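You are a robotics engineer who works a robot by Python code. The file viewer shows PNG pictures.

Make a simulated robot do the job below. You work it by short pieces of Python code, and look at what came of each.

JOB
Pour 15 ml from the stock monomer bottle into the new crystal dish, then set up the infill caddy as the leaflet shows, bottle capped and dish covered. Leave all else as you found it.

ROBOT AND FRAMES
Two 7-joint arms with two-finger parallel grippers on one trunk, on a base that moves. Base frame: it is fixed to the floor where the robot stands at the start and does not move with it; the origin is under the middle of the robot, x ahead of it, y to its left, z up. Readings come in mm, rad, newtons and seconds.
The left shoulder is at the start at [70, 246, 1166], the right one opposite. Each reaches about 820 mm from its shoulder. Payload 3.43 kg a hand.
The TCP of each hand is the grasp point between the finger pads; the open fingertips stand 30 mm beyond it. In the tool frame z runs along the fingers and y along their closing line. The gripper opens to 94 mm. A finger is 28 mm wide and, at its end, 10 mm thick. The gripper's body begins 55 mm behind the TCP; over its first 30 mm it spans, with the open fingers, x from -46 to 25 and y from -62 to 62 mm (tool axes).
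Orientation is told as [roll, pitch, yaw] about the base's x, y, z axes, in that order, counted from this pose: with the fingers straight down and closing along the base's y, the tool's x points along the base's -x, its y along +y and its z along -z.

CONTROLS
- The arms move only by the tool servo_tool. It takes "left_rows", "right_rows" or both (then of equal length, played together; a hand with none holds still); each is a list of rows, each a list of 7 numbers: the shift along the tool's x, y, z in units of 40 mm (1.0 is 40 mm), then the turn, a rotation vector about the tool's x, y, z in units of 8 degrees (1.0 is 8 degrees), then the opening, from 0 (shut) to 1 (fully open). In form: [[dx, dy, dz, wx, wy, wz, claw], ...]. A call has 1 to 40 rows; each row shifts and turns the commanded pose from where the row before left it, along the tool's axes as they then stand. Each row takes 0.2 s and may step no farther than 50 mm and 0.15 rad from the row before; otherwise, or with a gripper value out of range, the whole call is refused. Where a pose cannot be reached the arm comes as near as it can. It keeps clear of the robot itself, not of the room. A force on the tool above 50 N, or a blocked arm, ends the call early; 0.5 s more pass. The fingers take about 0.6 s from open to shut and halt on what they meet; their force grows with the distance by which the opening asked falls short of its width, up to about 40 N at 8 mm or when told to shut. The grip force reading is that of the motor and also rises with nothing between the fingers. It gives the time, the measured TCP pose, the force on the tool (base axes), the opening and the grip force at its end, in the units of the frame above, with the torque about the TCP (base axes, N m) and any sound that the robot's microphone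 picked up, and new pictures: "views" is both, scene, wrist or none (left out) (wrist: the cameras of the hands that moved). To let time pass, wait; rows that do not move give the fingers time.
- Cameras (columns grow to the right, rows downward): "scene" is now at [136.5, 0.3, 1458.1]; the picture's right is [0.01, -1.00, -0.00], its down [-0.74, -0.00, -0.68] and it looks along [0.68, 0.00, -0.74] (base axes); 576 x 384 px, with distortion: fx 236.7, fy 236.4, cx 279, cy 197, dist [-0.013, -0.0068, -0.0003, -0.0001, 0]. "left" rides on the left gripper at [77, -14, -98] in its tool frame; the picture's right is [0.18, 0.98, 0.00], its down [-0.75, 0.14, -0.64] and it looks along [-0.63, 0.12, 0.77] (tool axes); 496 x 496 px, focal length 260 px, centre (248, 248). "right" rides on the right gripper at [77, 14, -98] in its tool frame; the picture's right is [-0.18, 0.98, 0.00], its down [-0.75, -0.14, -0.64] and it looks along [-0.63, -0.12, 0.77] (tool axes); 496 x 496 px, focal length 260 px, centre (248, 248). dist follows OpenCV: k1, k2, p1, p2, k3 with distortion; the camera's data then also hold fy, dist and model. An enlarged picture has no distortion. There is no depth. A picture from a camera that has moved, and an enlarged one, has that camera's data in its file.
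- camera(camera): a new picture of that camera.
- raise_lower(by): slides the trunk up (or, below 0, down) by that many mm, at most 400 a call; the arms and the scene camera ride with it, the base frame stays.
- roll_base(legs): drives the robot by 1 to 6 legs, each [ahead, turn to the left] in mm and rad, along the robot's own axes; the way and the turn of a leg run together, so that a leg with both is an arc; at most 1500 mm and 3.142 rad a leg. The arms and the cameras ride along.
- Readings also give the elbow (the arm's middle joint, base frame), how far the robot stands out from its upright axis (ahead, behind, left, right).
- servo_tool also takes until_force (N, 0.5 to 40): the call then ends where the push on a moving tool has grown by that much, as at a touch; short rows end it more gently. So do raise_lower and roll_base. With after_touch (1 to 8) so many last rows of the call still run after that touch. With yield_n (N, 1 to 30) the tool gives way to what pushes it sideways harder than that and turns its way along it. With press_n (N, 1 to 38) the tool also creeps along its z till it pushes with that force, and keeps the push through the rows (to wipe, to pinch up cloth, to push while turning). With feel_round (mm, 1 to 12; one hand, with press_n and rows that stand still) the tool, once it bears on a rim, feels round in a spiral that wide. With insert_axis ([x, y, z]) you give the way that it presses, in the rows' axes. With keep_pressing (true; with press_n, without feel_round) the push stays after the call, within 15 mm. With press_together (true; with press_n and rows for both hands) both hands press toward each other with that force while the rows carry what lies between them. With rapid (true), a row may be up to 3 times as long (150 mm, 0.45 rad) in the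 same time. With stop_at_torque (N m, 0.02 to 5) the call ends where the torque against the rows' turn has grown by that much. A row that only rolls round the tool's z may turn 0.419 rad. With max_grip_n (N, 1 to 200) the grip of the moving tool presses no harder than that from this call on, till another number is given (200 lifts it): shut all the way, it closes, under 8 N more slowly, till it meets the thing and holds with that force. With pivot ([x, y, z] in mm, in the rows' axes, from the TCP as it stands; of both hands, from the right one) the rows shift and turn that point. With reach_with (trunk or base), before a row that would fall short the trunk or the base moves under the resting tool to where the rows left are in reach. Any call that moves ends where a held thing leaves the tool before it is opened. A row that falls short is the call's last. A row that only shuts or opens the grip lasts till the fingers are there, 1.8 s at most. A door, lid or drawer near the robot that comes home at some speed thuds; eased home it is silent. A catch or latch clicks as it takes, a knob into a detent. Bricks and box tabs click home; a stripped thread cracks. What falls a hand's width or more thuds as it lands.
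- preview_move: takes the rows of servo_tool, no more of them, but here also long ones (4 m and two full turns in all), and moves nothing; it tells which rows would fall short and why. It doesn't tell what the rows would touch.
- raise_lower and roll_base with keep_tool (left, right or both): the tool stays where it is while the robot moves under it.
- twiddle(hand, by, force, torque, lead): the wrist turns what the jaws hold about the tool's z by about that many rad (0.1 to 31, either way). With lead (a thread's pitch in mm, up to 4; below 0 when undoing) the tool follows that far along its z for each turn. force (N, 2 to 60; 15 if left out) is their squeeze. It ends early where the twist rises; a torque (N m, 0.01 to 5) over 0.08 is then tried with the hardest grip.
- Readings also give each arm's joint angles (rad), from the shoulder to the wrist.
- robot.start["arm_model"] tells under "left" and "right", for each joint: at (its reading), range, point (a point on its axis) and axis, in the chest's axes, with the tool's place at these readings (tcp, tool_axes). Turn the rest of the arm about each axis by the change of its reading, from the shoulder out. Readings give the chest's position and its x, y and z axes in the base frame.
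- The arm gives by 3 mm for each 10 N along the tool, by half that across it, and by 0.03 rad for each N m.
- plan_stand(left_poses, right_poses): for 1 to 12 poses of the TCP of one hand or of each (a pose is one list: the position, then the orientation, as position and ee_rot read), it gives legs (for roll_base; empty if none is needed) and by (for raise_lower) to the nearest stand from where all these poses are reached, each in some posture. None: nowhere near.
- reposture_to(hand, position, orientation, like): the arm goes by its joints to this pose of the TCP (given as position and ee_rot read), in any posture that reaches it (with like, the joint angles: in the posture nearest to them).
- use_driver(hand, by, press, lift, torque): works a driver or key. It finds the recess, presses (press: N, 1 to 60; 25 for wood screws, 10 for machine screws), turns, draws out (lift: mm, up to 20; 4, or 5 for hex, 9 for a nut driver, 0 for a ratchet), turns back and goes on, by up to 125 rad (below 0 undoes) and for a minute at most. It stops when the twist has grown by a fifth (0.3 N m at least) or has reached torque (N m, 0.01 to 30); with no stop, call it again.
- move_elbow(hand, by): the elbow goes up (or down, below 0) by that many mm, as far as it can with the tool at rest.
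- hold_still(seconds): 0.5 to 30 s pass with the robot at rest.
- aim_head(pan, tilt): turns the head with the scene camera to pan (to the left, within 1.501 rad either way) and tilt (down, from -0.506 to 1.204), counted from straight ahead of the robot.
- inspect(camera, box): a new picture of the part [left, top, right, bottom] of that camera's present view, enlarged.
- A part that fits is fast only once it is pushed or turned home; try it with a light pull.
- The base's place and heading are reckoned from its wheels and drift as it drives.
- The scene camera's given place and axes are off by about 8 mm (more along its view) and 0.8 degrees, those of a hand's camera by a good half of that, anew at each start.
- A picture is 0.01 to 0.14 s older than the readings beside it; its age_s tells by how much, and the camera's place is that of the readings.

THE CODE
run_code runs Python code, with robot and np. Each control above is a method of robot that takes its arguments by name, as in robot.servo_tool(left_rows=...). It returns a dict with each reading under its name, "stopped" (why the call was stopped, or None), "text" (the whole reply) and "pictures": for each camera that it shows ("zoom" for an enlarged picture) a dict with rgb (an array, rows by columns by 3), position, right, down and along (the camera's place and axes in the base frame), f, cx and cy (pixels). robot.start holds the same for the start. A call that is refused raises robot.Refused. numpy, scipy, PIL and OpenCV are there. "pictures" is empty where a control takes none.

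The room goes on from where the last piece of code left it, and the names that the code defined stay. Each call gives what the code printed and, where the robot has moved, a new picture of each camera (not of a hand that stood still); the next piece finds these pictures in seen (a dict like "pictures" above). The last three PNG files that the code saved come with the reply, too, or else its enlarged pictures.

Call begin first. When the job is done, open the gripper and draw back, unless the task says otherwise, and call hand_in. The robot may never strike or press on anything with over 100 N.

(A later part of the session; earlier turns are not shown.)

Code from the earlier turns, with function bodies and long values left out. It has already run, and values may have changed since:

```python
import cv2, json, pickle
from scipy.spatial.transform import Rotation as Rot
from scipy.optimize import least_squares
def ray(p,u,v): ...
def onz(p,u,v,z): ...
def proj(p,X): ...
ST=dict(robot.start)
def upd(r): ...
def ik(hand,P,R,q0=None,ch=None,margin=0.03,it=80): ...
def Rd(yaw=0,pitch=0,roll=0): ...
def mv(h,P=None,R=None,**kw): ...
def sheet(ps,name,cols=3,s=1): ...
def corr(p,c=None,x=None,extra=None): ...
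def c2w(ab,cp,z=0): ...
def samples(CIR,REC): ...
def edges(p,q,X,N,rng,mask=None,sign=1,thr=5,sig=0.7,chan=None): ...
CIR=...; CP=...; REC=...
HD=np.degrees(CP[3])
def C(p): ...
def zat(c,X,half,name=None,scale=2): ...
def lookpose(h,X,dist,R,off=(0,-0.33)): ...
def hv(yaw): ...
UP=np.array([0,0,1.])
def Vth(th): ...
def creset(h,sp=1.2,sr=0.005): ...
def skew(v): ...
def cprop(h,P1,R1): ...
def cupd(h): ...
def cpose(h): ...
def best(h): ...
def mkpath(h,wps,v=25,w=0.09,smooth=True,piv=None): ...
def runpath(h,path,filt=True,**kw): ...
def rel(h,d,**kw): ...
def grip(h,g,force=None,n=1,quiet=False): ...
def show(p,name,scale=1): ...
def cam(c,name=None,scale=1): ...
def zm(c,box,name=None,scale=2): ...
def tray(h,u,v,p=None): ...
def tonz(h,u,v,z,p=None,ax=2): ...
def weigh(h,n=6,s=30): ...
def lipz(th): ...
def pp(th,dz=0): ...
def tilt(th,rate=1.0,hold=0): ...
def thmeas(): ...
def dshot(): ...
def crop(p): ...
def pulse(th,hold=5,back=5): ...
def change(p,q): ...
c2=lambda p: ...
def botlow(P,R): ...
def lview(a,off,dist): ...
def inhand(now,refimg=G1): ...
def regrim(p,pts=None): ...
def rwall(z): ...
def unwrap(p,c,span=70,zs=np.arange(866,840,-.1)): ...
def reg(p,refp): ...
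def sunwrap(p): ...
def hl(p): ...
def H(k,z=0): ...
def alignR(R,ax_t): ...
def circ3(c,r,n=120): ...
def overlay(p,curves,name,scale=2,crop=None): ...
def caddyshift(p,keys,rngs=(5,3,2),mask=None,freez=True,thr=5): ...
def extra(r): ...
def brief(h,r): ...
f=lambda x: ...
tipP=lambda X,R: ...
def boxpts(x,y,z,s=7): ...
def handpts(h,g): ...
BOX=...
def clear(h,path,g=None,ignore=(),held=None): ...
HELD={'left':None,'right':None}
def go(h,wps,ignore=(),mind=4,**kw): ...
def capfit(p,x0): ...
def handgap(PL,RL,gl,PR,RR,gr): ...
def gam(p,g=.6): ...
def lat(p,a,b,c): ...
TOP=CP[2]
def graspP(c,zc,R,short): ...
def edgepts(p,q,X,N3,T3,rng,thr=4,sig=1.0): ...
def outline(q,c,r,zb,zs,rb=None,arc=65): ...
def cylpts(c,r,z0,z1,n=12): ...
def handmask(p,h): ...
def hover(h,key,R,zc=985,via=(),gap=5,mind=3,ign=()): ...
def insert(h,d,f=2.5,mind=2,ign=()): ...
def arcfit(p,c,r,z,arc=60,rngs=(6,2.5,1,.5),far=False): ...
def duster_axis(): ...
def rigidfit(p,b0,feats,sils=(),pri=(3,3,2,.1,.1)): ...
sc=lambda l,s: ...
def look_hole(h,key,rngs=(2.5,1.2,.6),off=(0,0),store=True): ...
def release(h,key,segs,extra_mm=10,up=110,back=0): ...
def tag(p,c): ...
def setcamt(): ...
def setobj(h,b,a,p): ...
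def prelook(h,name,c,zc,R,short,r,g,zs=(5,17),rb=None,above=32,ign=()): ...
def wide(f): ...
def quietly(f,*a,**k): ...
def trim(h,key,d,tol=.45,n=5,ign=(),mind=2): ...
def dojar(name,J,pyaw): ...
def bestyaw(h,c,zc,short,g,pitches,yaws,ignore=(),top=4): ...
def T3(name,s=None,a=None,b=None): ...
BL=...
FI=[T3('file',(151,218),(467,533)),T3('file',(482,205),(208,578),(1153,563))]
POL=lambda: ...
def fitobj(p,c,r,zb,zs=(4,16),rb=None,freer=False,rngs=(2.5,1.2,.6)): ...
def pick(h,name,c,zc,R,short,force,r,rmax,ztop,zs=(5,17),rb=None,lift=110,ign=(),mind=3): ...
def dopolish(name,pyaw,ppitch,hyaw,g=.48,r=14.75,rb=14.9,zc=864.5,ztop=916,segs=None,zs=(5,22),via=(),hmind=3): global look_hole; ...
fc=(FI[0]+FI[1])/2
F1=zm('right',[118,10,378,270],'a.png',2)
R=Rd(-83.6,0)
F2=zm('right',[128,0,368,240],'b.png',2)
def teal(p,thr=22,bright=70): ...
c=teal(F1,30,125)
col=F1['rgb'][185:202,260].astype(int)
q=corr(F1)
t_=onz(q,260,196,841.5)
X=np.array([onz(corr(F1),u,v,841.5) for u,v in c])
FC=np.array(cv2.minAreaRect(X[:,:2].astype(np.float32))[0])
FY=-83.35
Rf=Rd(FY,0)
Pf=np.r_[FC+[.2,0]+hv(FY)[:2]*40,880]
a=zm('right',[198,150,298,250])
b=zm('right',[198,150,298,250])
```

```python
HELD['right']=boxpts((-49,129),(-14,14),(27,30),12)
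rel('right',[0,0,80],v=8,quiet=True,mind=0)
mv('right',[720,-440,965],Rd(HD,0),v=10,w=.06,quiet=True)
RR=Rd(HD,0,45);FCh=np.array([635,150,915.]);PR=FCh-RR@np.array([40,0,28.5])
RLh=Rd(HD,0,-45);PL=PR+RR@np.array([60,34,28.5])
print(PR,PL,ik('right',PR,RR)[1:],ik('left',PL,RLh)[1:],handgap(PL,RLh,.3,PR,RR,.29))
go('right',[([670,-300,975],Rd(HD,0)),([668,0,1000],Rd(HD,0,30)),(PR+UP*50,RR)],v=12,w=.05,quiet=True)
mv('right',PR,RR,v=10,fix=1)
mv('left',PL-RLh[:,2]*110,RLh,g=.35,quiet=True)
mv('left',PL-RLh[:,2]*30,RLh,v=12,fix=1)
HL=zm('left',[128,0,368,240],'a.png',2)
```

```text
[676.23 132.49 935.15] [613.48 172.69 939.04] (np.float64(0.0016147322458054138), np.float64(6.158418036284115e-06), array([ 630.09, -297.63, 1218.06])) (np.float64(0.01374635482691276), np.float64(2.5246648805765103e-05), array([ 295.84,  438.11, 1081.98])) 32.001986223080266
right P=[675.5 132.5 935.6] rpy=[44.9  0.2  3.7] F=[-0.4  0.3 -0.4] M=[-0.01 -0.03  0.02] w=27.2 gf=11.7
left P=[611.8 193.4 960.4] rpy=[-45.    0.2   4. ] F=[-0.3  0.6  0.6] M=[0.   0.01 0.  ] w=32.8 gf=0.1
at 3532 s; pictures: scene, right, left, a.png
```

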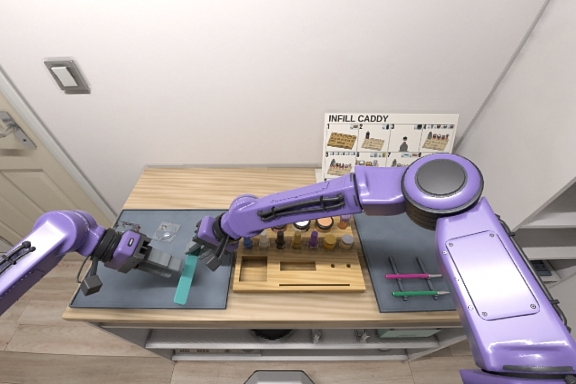

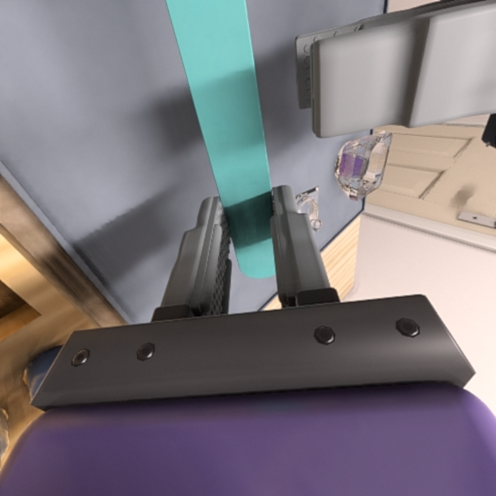

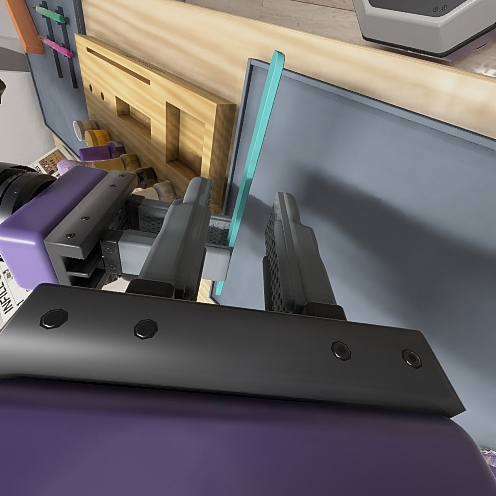

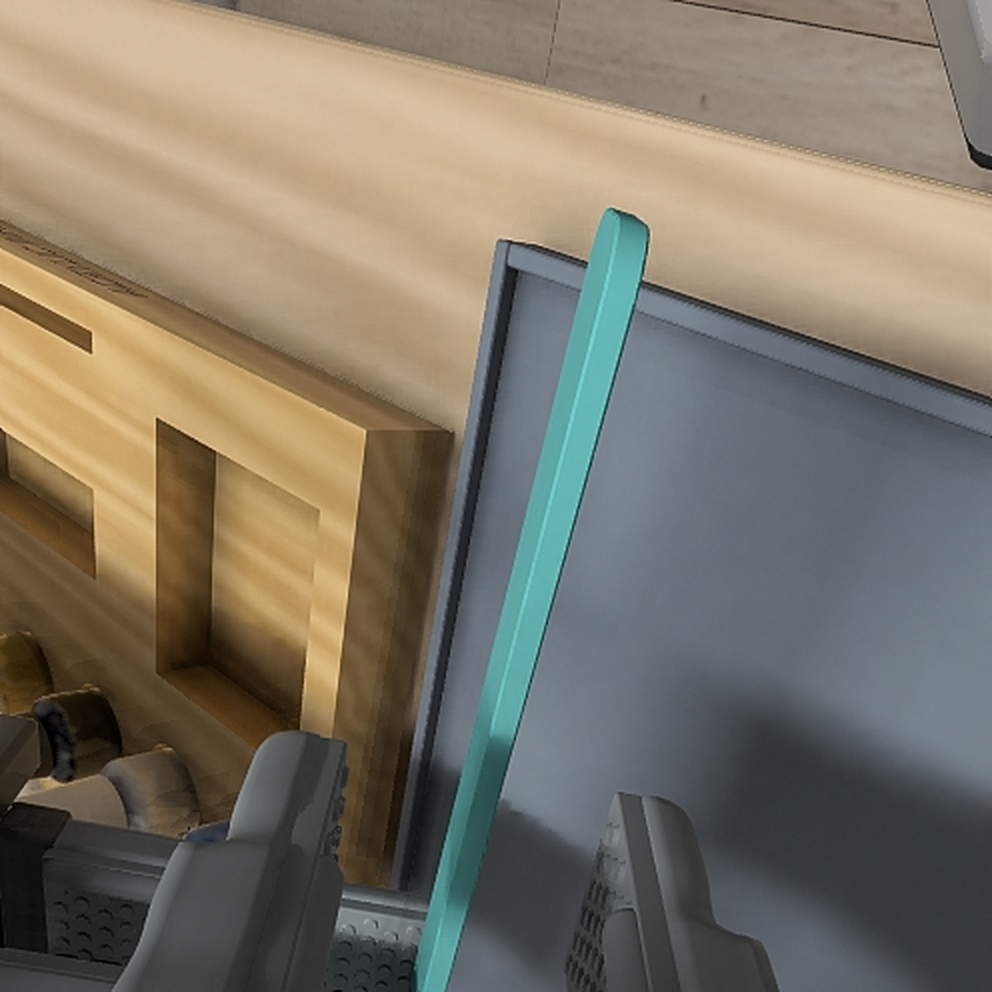

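```python
def rowprof(p,v):
    im=p['rgb'].astype(float)[v-1:v+2].mean(0);t=(im[:,1]-im[:,0]>25)&(im[:,2]-im[:,0]>15);i=np.where(t)[0]
    if len(i)<3:return None
    g=im[i[0]:i[-1]+1,1];j=np.abs(np.convolve(g,[1,1,0,-1,-1],'same'))[3:-3].argmax()+3
    return i[0],i[0]+j+.5,i[-1]+1
for v in(130,200,270,340,420,470):
    a=rowprof(HL,v)
    if a:print(v,a,'far edge',tonz('left',a[0],v+.5,78,HL)[:2],'top edge',tonz('left',a[1],v+.5,50,HL)[:2],tonz('left',a[2],v+.5,50,HL)[:2])
print('end',tonz('left',630/2,214/2,54,HL))
HR=cam('right');print('left tips seen by right',tonz('right',313,42,28.5-18,HR),tonz('right',317,135,28.5-18,HR),'file edge',tonz('right',255,80,27,HR))
```

```text
130 (np.int64(294), np.float64(304.5), np.int64(322)) far edge [64.25  3.61] top edge [66.58  3.66] [67.34  7.44]
200 (np.int64(276), np.float64(301.5), np.int64(305)) far edge [47.59  2.66] top edge [53.35  6.51] [53.51  7.32]
270 (np.int64(259), np.float64(268.5), np.int64(285)) far edge [28.33  1.85] top edge [36.51  2.3 ] [37.34  6.43]
340 (np.int64(242), np.float64(250.5), np.int64(266)) far edge [5.75 0.91] top edge [17.57  1.45] [18.42  5.66]
420 (np.int64(222), np.float64(231.5), np.int64(243)) far edge [-25.4   -0.59] top edge [-8.42  0.75] [-7.71  4.21]
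470 (np.int64(210), np.float64(217.5), np.int64(230)) far edge [-48.55  -1.51] top edge [-27.9   -0.46] [-27.08   3.58]
end [70.89  5.2  54.  ]
left tips seen by right [72.68 33.79 10.5 ] [43.29 34.7  10.5 ] file edge [63.61 13.59 27.  ]
at 3532 s; pictures: none, as the robot has not moved
```

```python
P,R=HL['tcp'];Rn=cpose('left')[1]@Rot.from_euler('z',2.4,degrees=True).as_matrix()
mv('left',cpose('left')[0]+R[:,1]*2.8+R[:,2]*14,Rn,v=5,quiet=True,g=.25)
rel('left',Rn[:,2]*14.7,v=4,quiet=True)
p=zm('left',[128,0,368,240])
for v in(80,200,320):
    a=rowprof(p,v)
    if a:print(v,'top edge far side',tonz('left',a[2],v+.5,21.5,p)[:2])
a=rowprof(p,200);yoff=tonz('left',a[2],200.5,21.5,p)[1]-1.95;print('offset',yoff)
if abs(yoff)>.7:rel('left',Rn[:,1]*yoff,v=1,quiet=True)
grip('left',0.08,25,n=2,quiet=True);grip('left',0,25,n=3);print(brief('right',ST))
HR2=cam('right')
grip('right',.6,n=3,quiet=True);HELD['right']=None
rel('right',-RR[:,2]*45,v=8,quiet=True)
HR3=cam('right');show(np.hstack([HR2['rgb'],HR3['rgb']]),'a.png')
```

```text
200 top edge far side [57.27  0.74]
320 top edge far side [33.92  0.75]
offset -1.2118317583527076
left P=[613.3 174.7 938.5] rpy=[-45.1  -1.7   2.3] F=[0.61 0.35 0.25] M=[-0.01  0.03  0.11] w=3.2 gf=24.8
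right P=[676.  132.6 935.7] rpy=[44.9 -0.1  3.5] F=[-0.38 -0.24 -0.58] M=[ 0.01 -0.05 -0.03] w=27.2 gf=11.6
at 3542 s; pictures: scene, right, left, a.png
```

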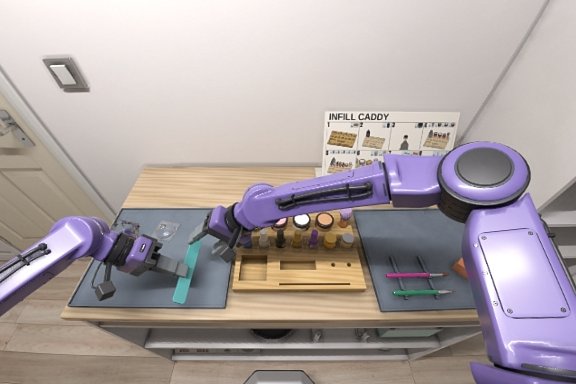

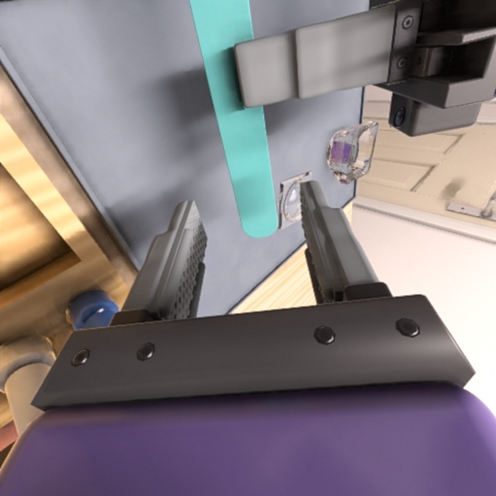

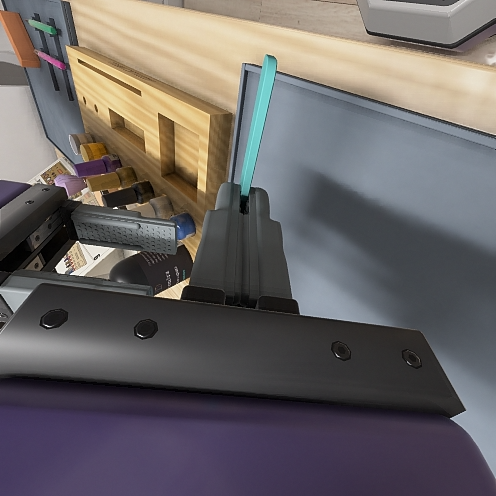

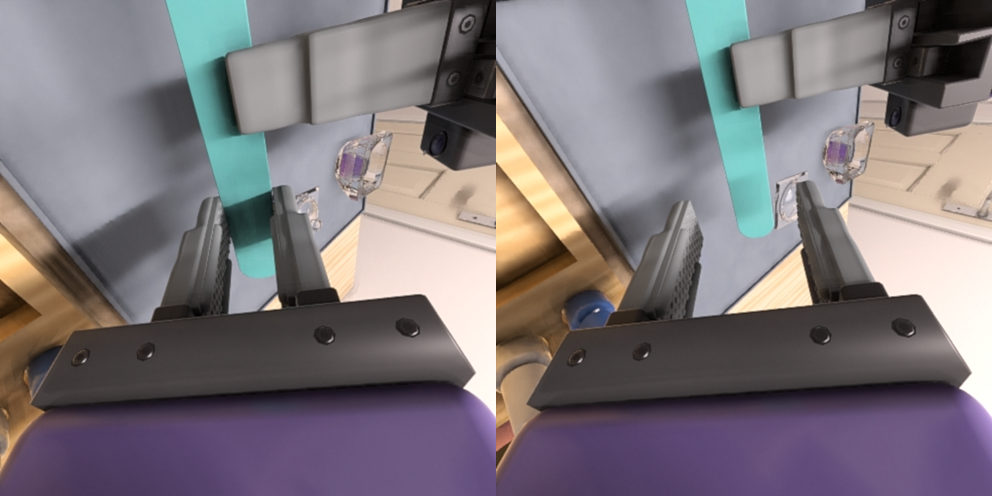

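```python
PLb,RLb=best('left');fcw=PLb+RLb@np.array([-20,0,35.])
Rv=Rd(HD,0,45);Pv=lookpose('right',fcw,245,Rv,(0,-.45));print(Pv)
mv('right',Pv,Rv,v=12,g=1,quiet=True,fix=1)
FZ=zm('right',[110,0,390,280],'a.png',1.5);lp=cam('left');PLb,RLb=lp['tcp']
im=FZ['rgb'].astype(int);m=((im[...,1]-im[...,0]>28)&(im[...,2]-im[...,0]>18)&(im[...,1]>90)).astype(np.uint8);m=cv2.morphologyEx(m,cv2.MORPH_OPEN,np.ones((3,3),np.uint8))
c=max(cv2.findContours(m,cv2.RETR_EXTERNAL,cv2.CHAIN_APPROX_NONE)[0],key=cv2.contourArea)[:,0,:]+.5
X=[]
for u,v in c:
    o,d=ray(corr(FZ),u,v);o=RLb.T@(o-PLb);d=RLb.T@d;X.append(o+d*(-1.95-o[1])/d[1])
X=np.array(X);print(cv2.minAreaRect(X[:,[0,2]].astype(np.float32)))
for x0 in(-95,-60,-30,30,55):
    s_=X[np.abs(X[:,0]-x0)<3];print(x0,s_[:,2].min().round(2),s_[:,2].max().round(2))
print(X[:,0].min(),X[:,0].max())
```

```text
[ 654.35   52.78 1012.29]
((-21.913558959960938, 33.60757064819336), (28.343000411987305, 173.3365936279297), 89.62366485595703)
-95 20.05 48.2
-60 19.76 47.93
-30 19.53 47.78
30 19.11 47.33
55 18.99 47.17
-108.57294246951886 64.83940651631185
at 3544 s; pictures: scene, right, a.png
```

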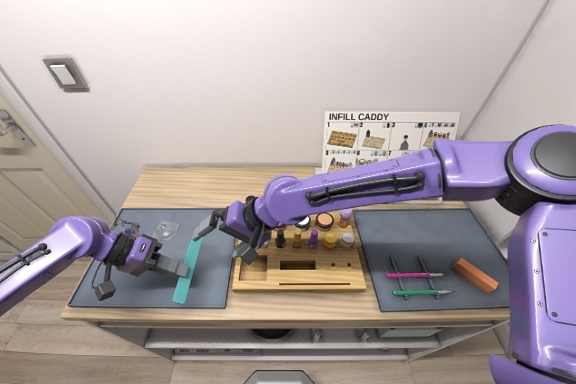

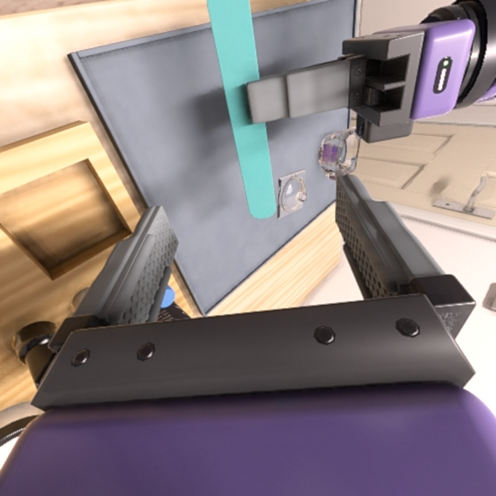

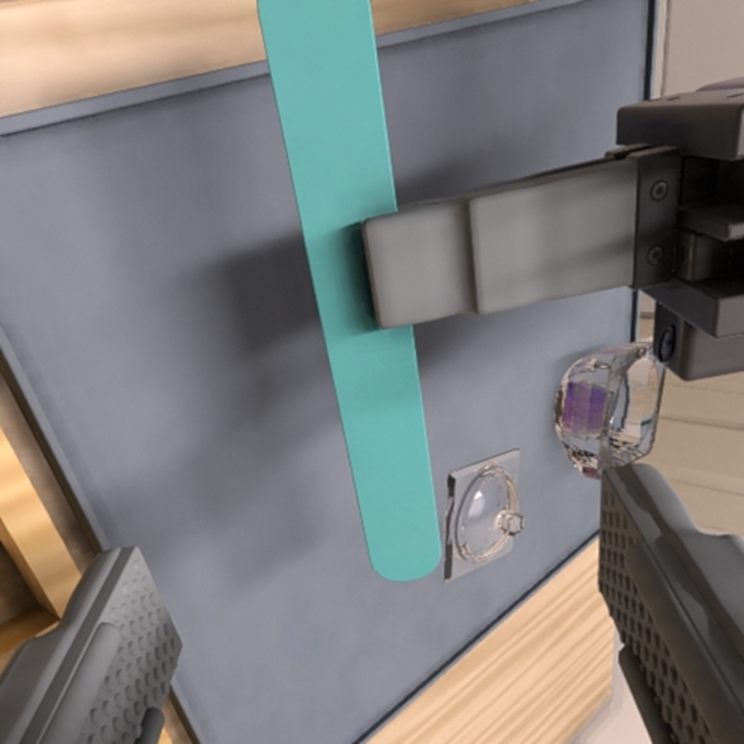

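```python
go('right',[([670,-60,1050],Rd(HD,0,30)),([660,-470,1060],Rd(HD,0))],quiet=True)
HELD['left']=boxpts((-109,70),(-2,2),(19,47.5),12)
FT=np.array([-19.5,0,47.5]);Rs=Rd(HD-90,0)@Rot.from_euler('y',-0.4,degrees=True).as_matrix();print('file dir',Rs@np.array([1,0,-.007]))
rel('left',[0,0,50],v=12,quiet=True)
mv('left',[640,120,1010],Rd(HD-45,0),v=14,w=.07,quiet=True)
Ps=H('file')-Rs@FT
mv('left',Ps+UP*100,Rs,v=16,w=.07,quiet=True)
mv('left',Ps+UP*7,Rs,v=10,fix=1)
def caddypose(p,keys,mask,rngs=(4,2.5,1.5),c0=None,thr=5):
    ab,n2=samples({k:CIR[k] for k in keys if k in CIR},{k:REC[k] for k in keys if k in REC});X0=c2w(ab,CP);N=c2w(ab+n2,CP)-X0;q=corr(p);x=np.zeros(4)
    tf=lambda y,X:(X-c0)@Rot.from_euler('z',y[3],degrees=True).as_matrix().T+c0+y[:3]
    for rng in rngs:
        ok,e,n=edges(p,q,tf(x,X0),N,rng,mask,thr=thr)
        s=least_squares(lambda y:np.r_[((proj(q,tf(y,X0[ok]))-e[ok])*n[ok]).sum(1),y*np.array([.05,.05,.3,.3])],x,loss='cauchy',f_scale=.4);x=s.x
    return x,int(ok.sum()),np.median(np.abs(s.fun)).round(2)
FREE=['file','block','pinkbrush','greenbrush','dish']
def slotlook():
    p=cam('left');x,n,m=caddypose(p,FREE,handmask(p,'left'),c0=H('file'));P,R=p['tcp']
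    d=H('file')+x[:3]-(P+R@FT);e=R@np.array([1,0,-.007]);dy=(HD+x[3]+90-np.degrees(np.arctan2(e[1],e[0]))+180)%360-180
    print('caddy',x,n,m,'need: across %.2f along %.2f height %.1f yaw %.2f'%(d@hv(HD),d@hv(HD+90),-d[2],dy),'level',np.degrees(e[2]).round(2),'lean',np.degrees(R[:,2]@hv(HD)).round(2));return d,dy
d,dy=slotlook()
zm('left',[190,0,390,200],'a.png',1.6);zat('scene',H('file',10),70,'b.png',2)
```

```text
file dir [-0.07  1.    0.  ]
left P=[ 630.3 -140.4  911.9] rpy=[ -0.1  -0.6 -86.3] F=[ 0.2 -0.5  0.3] M=[ 0.06  0.   -0.02] w=3.2 gf=25.2
caddy [-0.9  -0.01  1.19  0.  ] 47 0.09 need: across -0.65 along 0.16 height 5.9 yaw 0.01 level -0.17 lean -0.06
at 3566 s; pictures: scene, right, left, a.png, b.png
```

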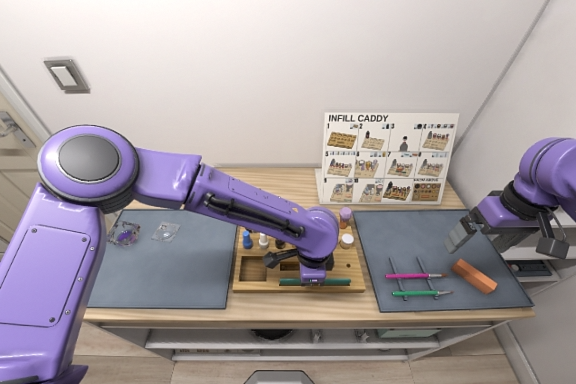

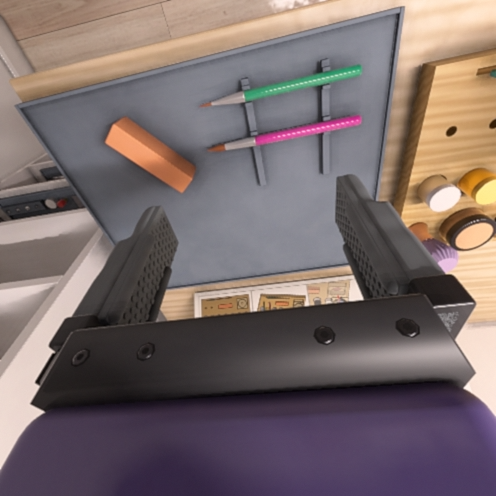

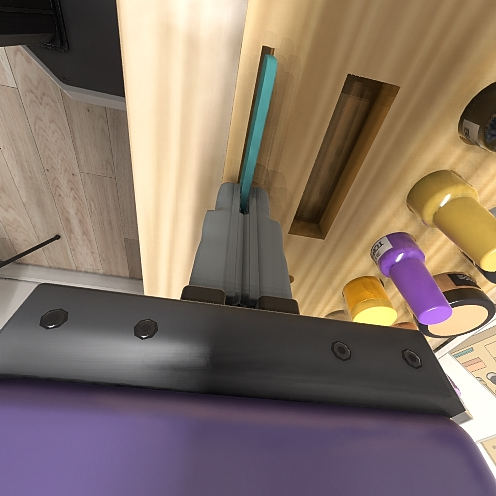

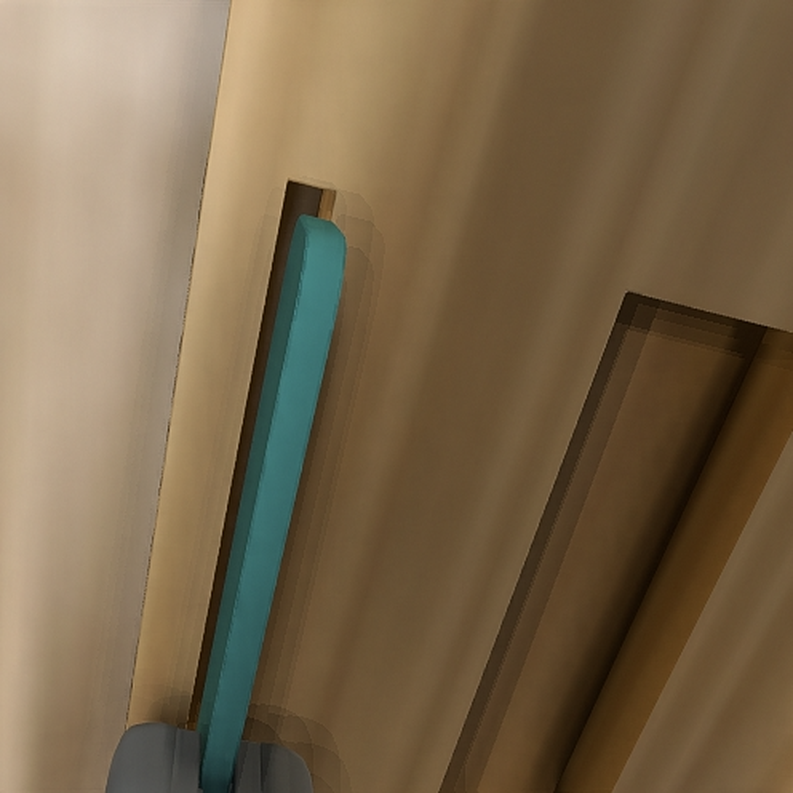

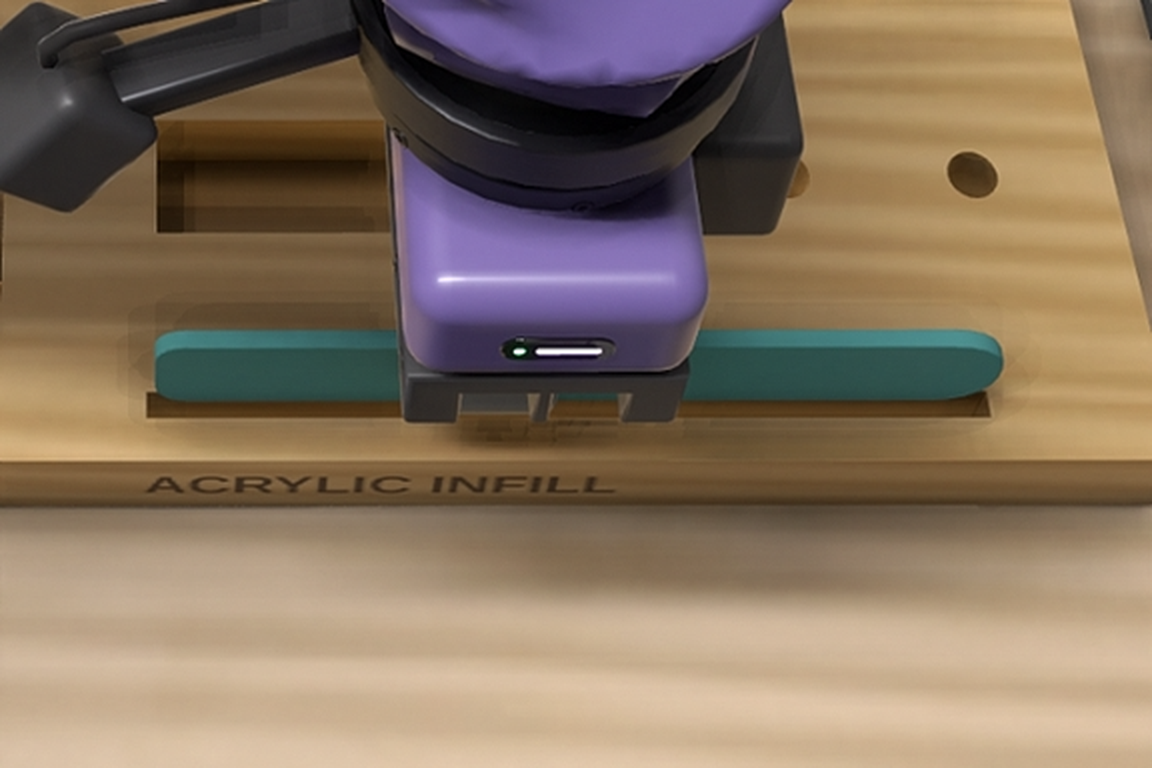

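```python
for i in range(4):
    rel('left',hv(HD)*(d@hv(HD))*.9+UP*(-3 if i==0 else 0),v=1.5,quiet=True,ignore=('caddy',));d,dy=slotlook()
    if abs(d@hv(HD))<.3:break
hgt=-d[2];z0=best('left')[0][2]
r=rel('left',[0,0,-(hgt+19.5)],v=1,until_force=2,smooth=False,ignore=('caddy','mats','counter'))
print('depth in the slot',z0-best('left')[0][2]-hgt)
zat('scene',H('file',10),70,'b.png',1.5)
```

```text
caddy [-1.1   0.39  0.63 -0.06] 44 0.08 need: across -0.08 along -0.05 height 2.8 yaw 0.01 level -0.23 lean -0.12
left P=[ 629.7 -141.5  887.8] rpy=[  0.   -0.1 -86.3] F=[-0.2  0.3  0. ] M=[0.03 0.01 0.  ] w=3.2 gf=24.4 STOP stopped in row 23 (left hand): the force on the tool changed by as much as was asked
depth in the slot 17.765999257470526
at 3572 s; pictures: scene, left, b.png
```

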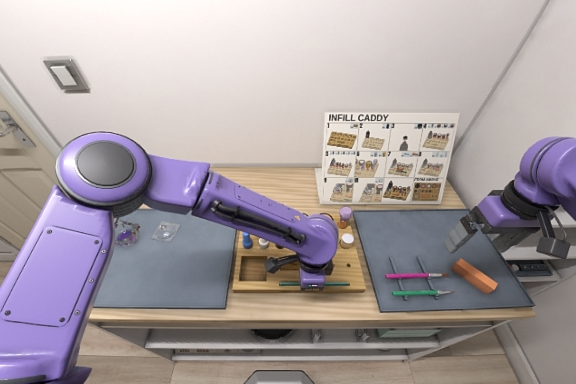

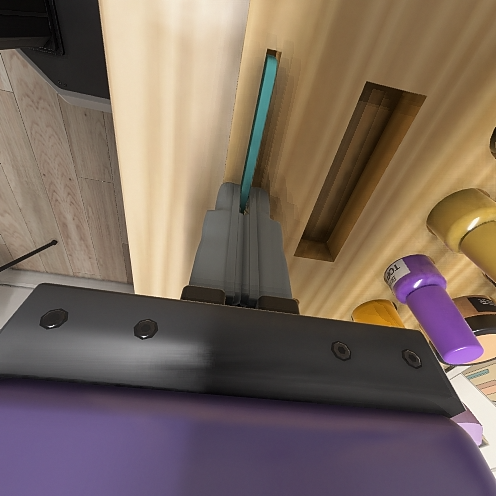

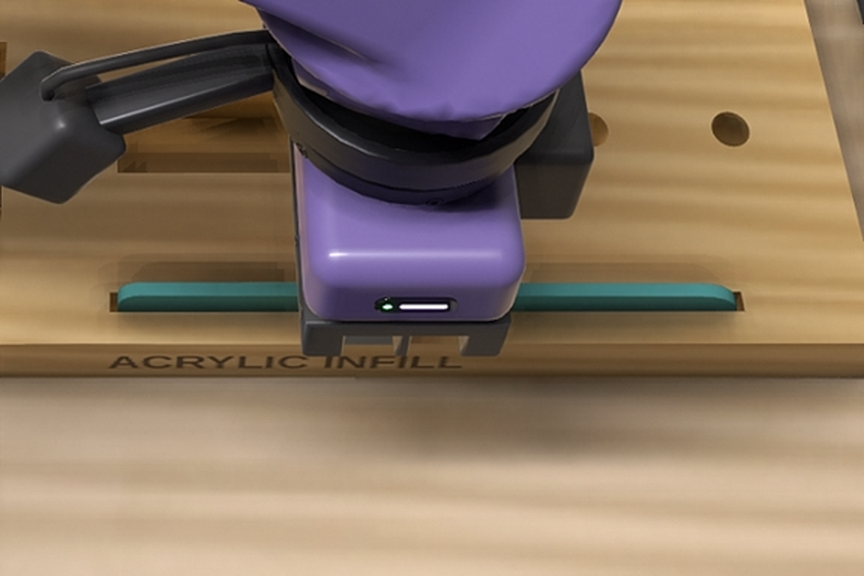

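```python
grip('left',.16,n=3,quiet=True);HELD['left']=None
rel('left',[0,0,30],v=6,quiet=True,mind=-9);rel('left',[0,0,90],v=20,quiet=True)
BOX['file']=(H('file')[:2],CP[3],(-3,3),(-91,91),868)
go('left',[([640,150,1070],Rd(-30,0)),([620,330,1100],Rd(HD,0))],quiet=True,g=1)
bc=np.r_[(BL[0][:2]+BL[2][:2])/2+np.array([-8,9]),868];BY=np.degrees(np.arctan2(BL[0][1]-BL[2][1],BL[0][0]-BL[2][0]));print(bc,BY)
BK=[]
for a,dist in(((BY-90,12),215),((BY,0),215)):
    R=Rd(*a);P=lookpose('right',bc,dist,R,(0,-.4));mv('right',P,R,quiet=True,fix=1,g=.6);BK.append(zat('right',bc-UP*10,62))
sheet(BK,'a.png',2,1.5)
```

```text
[ 680.56 -585.1   868.  ] 43.92302394494641
at 3593 s; pictures: scene, right, left, a.png
```

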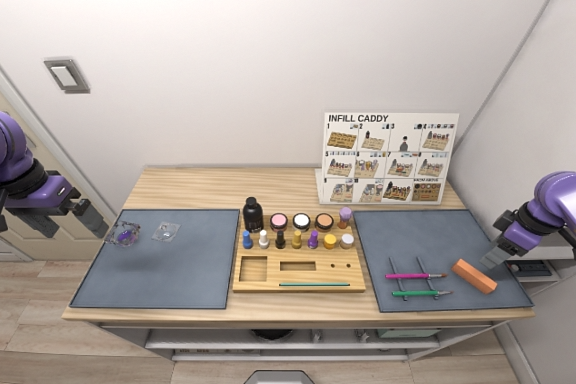

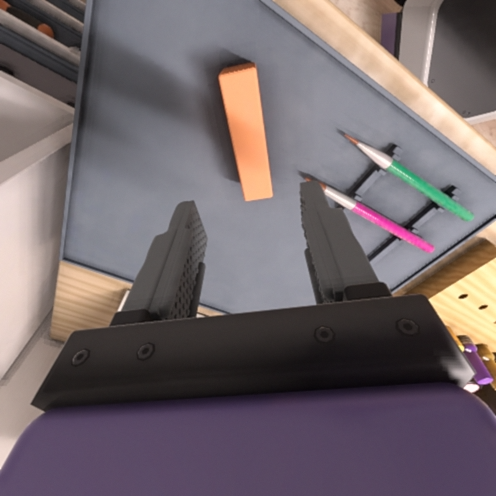

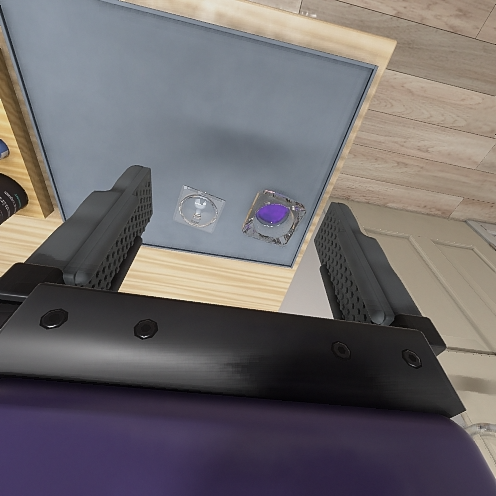

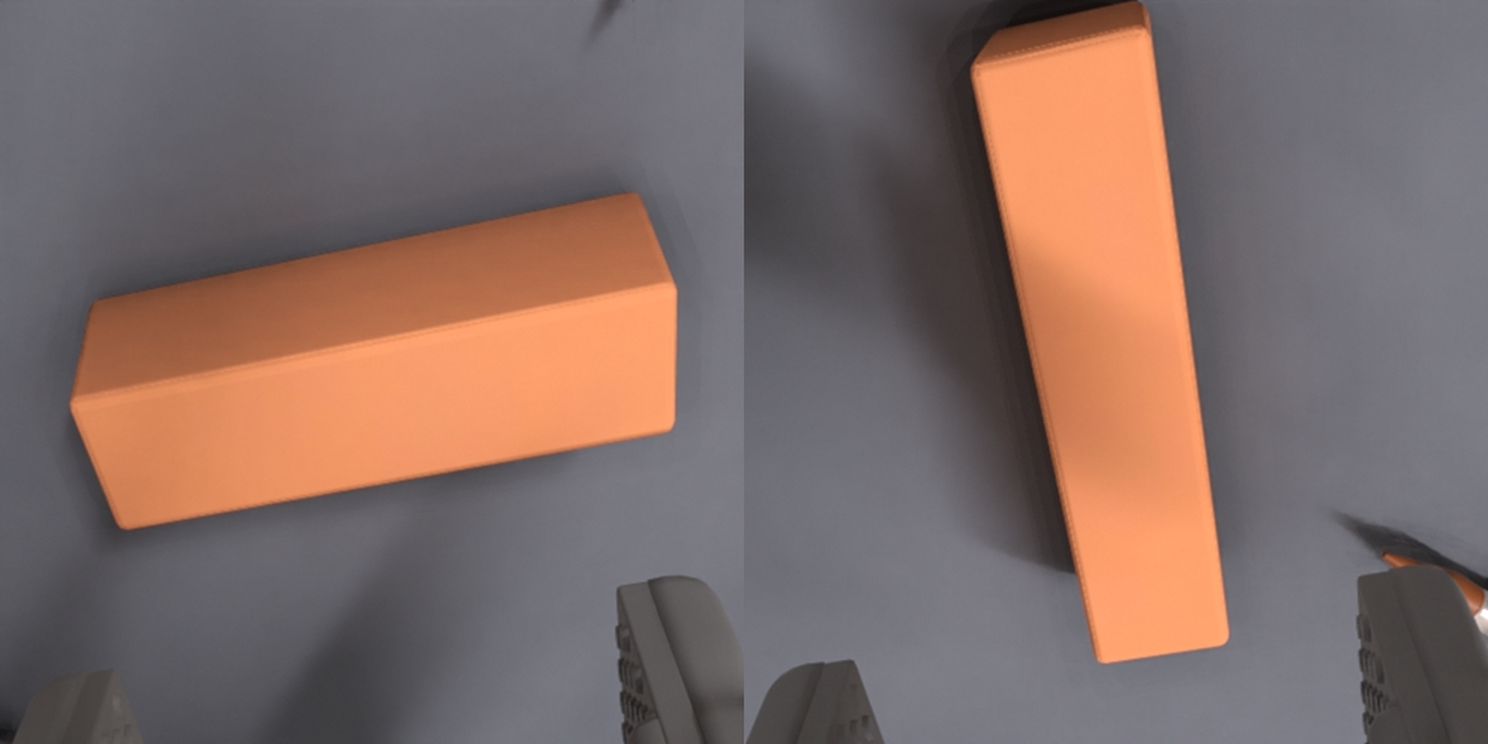

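```python
ob=[(BK[0],[((70,403),(-1,1,1)),((677,284),(1,1,1)),((675,431),(1,-1,1)),((120,530),(-1,-1,1)),((93,301),(-1,1,0)),((637,192),(1,1,0))]),(BK[1],[((227,66),(-1,-1,1)),((407,27),(-1,1,1)),((485,644),(1,1,1)),((354,664),(1,-1,1)),((253,31),(-1,-1,0)),((398,0),(-1,1,0))])]
def bxc(x,s):return np.r_[x[:2],0]+hv(x[2])*s[0]*x[3]/2+hv(x[2]+90)*s[1]*x[4]/2+UP*(x[5] if s[2] else x[6])
s=least_squares(lambda x:np.concatenate([proj(corr(p),bxc(x,sg))[0]-np.array(uv)/1.5 for p,l in ob for uv,sg in l]),[bc[0],bc[1],BY,94,25,869,838]);BX=s.x;print(BX,np.abs(s.fun).max())
bestyaw('right',H('block'),860,30,.36,[0],[HD+90,HD-90])
```

```text
[ 680.01 -584.74   43.47   94.03   23.69  872.28  839.96] 4.289850404050213
[(20.9, np.float64(93.72975104490749), 0, 'gold', 'finger'), (20.9, np.float64(-86.27024895509251), 0, 'gold', 'finger')]
at 3593 s; pictures: none, as the robot has not moved
```

```python
Rb_=Rd(BX[2],0);Pb_=np.r_[BX[:2],891.0]
mv('right',Pb_+UP*40,Rb_,g=.45,quiet=True);mv('right',Pb_,Rb_,v=7,fix=1,quiet=True,ignore=('block',))
grip('right',0,12,n=3);BOX.pop('block');HELD['right']=boxpts((-47,47),(-12,12),(20,53),10)
rel('right',[0,0,6],v=2,quiet=True,ignore=('mats','counter'),mind=-9);upd(robot.hold_still(seconds=1))
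BI=zm('right',[120,40,380,300])
rel('right',[0,0,80],v=12,quiet=True,mind=0)
Rp=Rd(HD+90,0);Pp=H('block')+UP*53
go('right',[([660,-400,985],Rd(70,0)),(Pp+UP*60,Rp)],v=18,w=.07,quiet=True)
mv('right',Pp+UP*7,Rp,v=10,fix=1)
BJ=zm('right',[120,40,380,300]);sheet([BI,BJ],'a.png',2,1.5)
```

```text
right P=[ 680.5 -584.4  891. ] rpy=[-0.2  0.1 43.4] F=[-0.1   0.04  0.11] M=[0. 0. 0.] w=24.4 gf=10.9
right P=[ 682.1 -116.8  917.3] rpy=[ 0.1  0.1 93.8] F=[ 1.1  0.1 -0.2] M=[-0.01  0.   -0.02] w=24.4 gf=11.2
at 3614 s; pictures: scene, right, a.png
```

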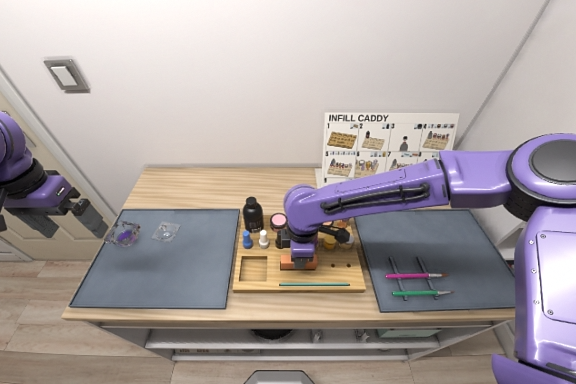

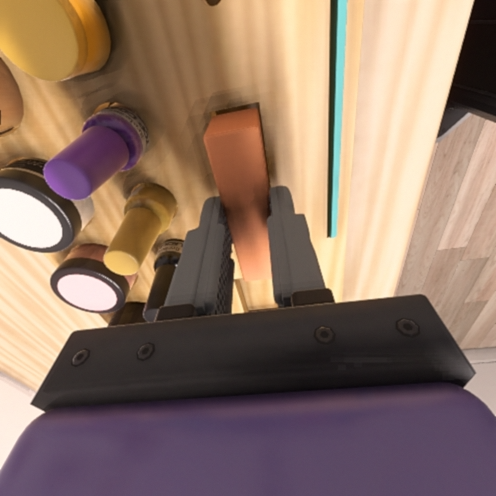

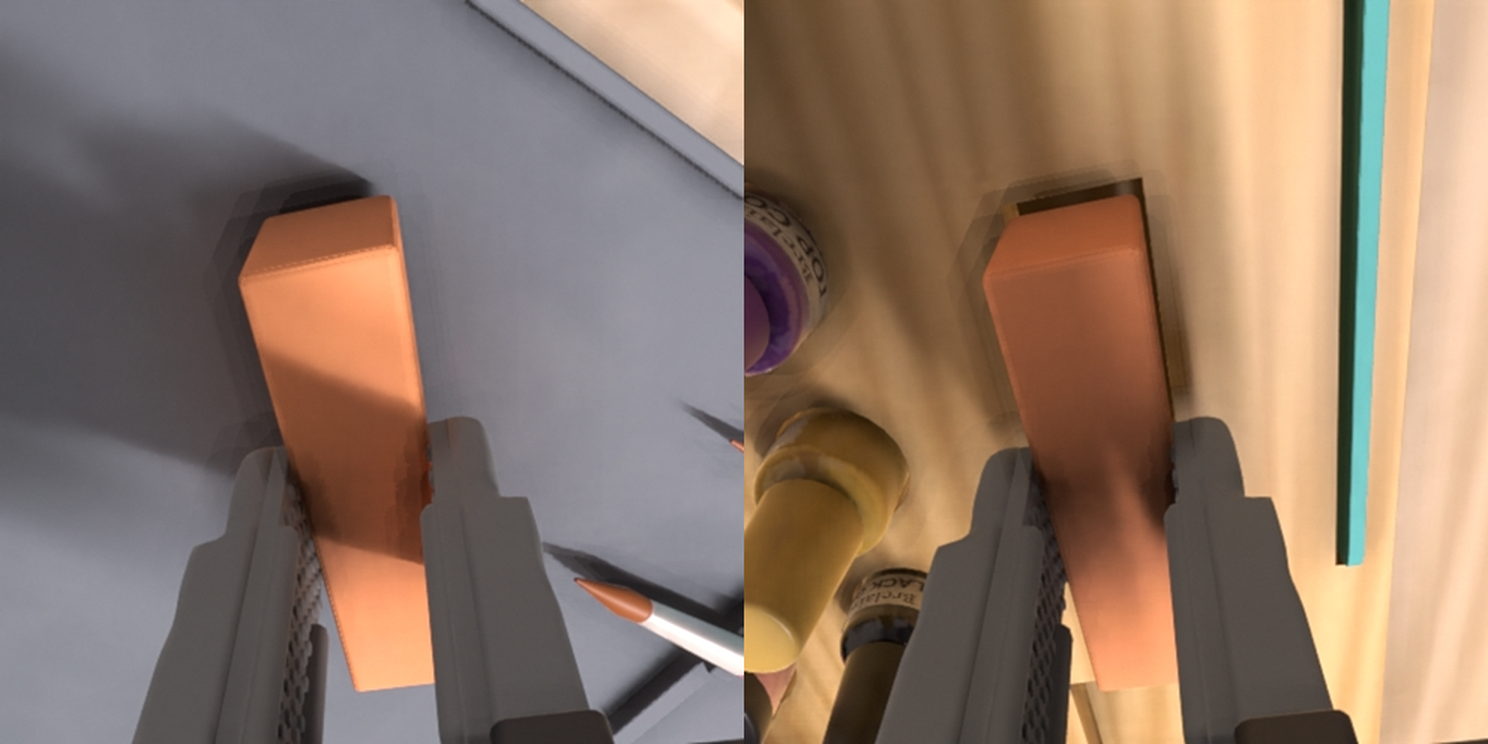

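```python
zt=BJ['tcp'][0][2]-TOP
b1=tonz('right',264/1.5,217/1.5,53,BI);b2=tonz('right',393/1.5,193/1.5,53,BI);h1=tonz('right',257/1.5,204/1.5,zt,BJ);h2=tonz('right',398/1.5,178/1.5,zt,BJ);h3=tonz('right',327/1.5,684/1.5,zt,BJ)
print(b1,b2,h1,h2,h3,'top corners',tonz('right',238/1.5,280/1.5,20.7,BI),tonz('right',356/1.5,692/1.5,20.7,BI))
dt=np.array([(h1[0]+h2[0])/2-48.85-((b1[0]+b2[0])/2-47.2),(h1[1]+h2[1])/2-(b1[1]+b2[1])/2,0]);print(dt)
assert np.linalg.norm(dt)<3
rel('right',Rp@dt-UP*2,v=1.5,quiet=True,ignore=('caddy',))
r=rel('right',[0,0,-27],v=1.3,until_force=2.5,smooth=False,ignore=('caddy','mats','counter'))
if best('right')[0][2]<894:
    grip('right',.36,n=3,quiet=True);HELD['right']=None;BOX['block']=(H('block')[:2],CP[3],(-13,13),(-48,48),872)
    rel('right',[0,0,30],v=6,quiet=True,mind=-9);rel('right',[0,0,90],v=20,quiet=True)
zat('scene',H('block',10),80,'a.png',1.3)
```

```text
[ 48.41 -11.37  53.  ] [48.06 12.64 53.  ] [ 49.44 -13.22  59.64] [48.95 13.88 59.64] [-83.53 -28.81  59.64] top corners [ 47.48 -12.06  20.7 ] [-46.57 -11.98  20.7 ]
[-0.69 -0.3   0.  ]
right P=[ 682.2 -116.4  892. ] rpy=[ 0.1  0.1 93.8] F=[-0.2 -0.6  0.7] M=[0.03 0.   0.01] w=24.4 gf=11.5 STOP stopped in row 21 (right hand): the force on the tool changed by as much as was asked
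at 3626 s; pictures: scene, right, a.png
```

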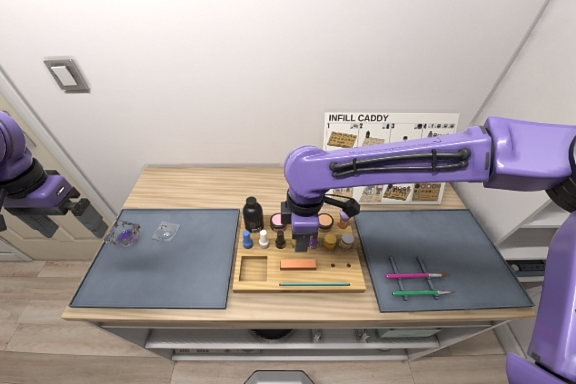

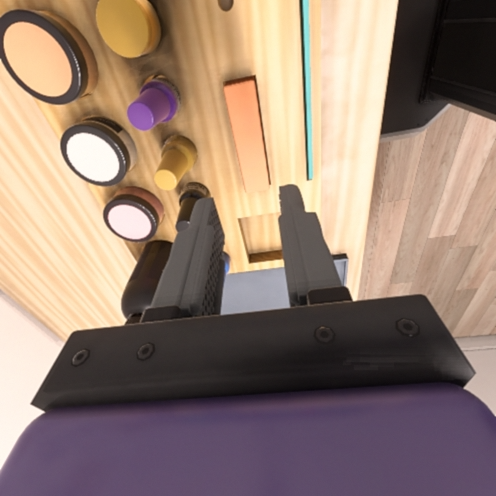

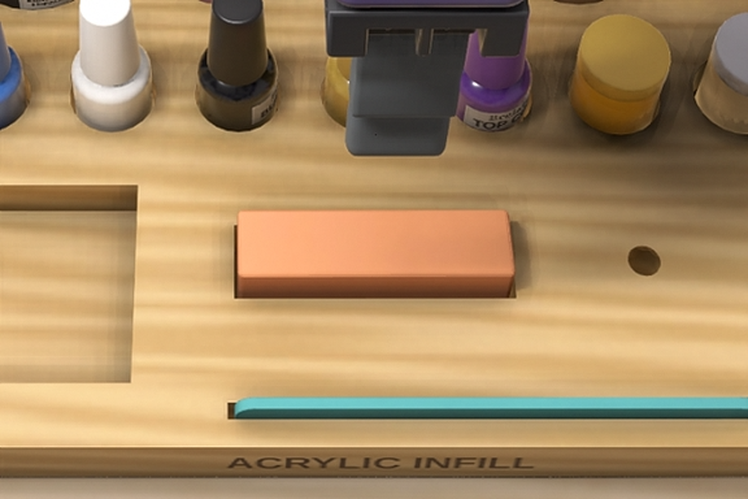

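```python
BR=[]
bcen=np.array([652,-425,850.])
for a,dist in(((4.6,-12),230),((4.6,22),230)):
    R=Rd(*a);P=lookpose('right',bcen,dist,R,(0,-.42));print(P);mv('right',P,R,quiet=True,fix=1,g=1);BR.append(zm('right',[108,0,388,280]))
sheet(BR,'a.png',2,1.5)
```

```text
[ 689.02 -422.73  967.53]
[ 617.19 -428.51  968.17]
  [right off its command by [14.71  1.61 -0.87] [-0.43  6.57  0.19] ]
right P=[ 631.9 -426.9  967.3] rpy=[  0.1 -15.4   4.8] F=[ 0.9 -0.9 -0.8] M=[0.   0.01 0.01] w=93.6 gf=0.0 | right hand out of reach, approached as far as the arm can: row 8 (row 8: joint 4 at its end (1 is at the shoulder); short by 6.0 mm and 0.035 rad)
Traceback (most recent call last):
  File "code120", line 5, in <module>
    R=Rd(*a);P=lookpose('right',bcen,dist,R,(0,-.42));print(P);mv('right',P,R,quiet=True,fix=1,g=1);BR.append(zm('right',[108,0,388,280]))
                                                               ~~^^^^^^^^^^^^^^^^^^^^^^^^^^^^^^^^^^
  File "code8", line 53, in mv
    def mv(h,P=None,R=None,**kw): return go(h,[(P,R)],**kw)
                                         ~~^^^^^^^^^^^^^^^^
  File "code62", line 43, in go
    return _go(h,wps,**kw)
  File "code29", line 47, in go
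    if check and not r['ok'] and not any(k in kw for k in('until_force','stop_at_torque')):raise Halt('move fell short')
                                                                                           ^^^^^^^^^^^^^^^^^^^^^^^^^^^^^
Halt: move fell short
at 3634 s; pictures: scene, right, 1235_zoom.png
```

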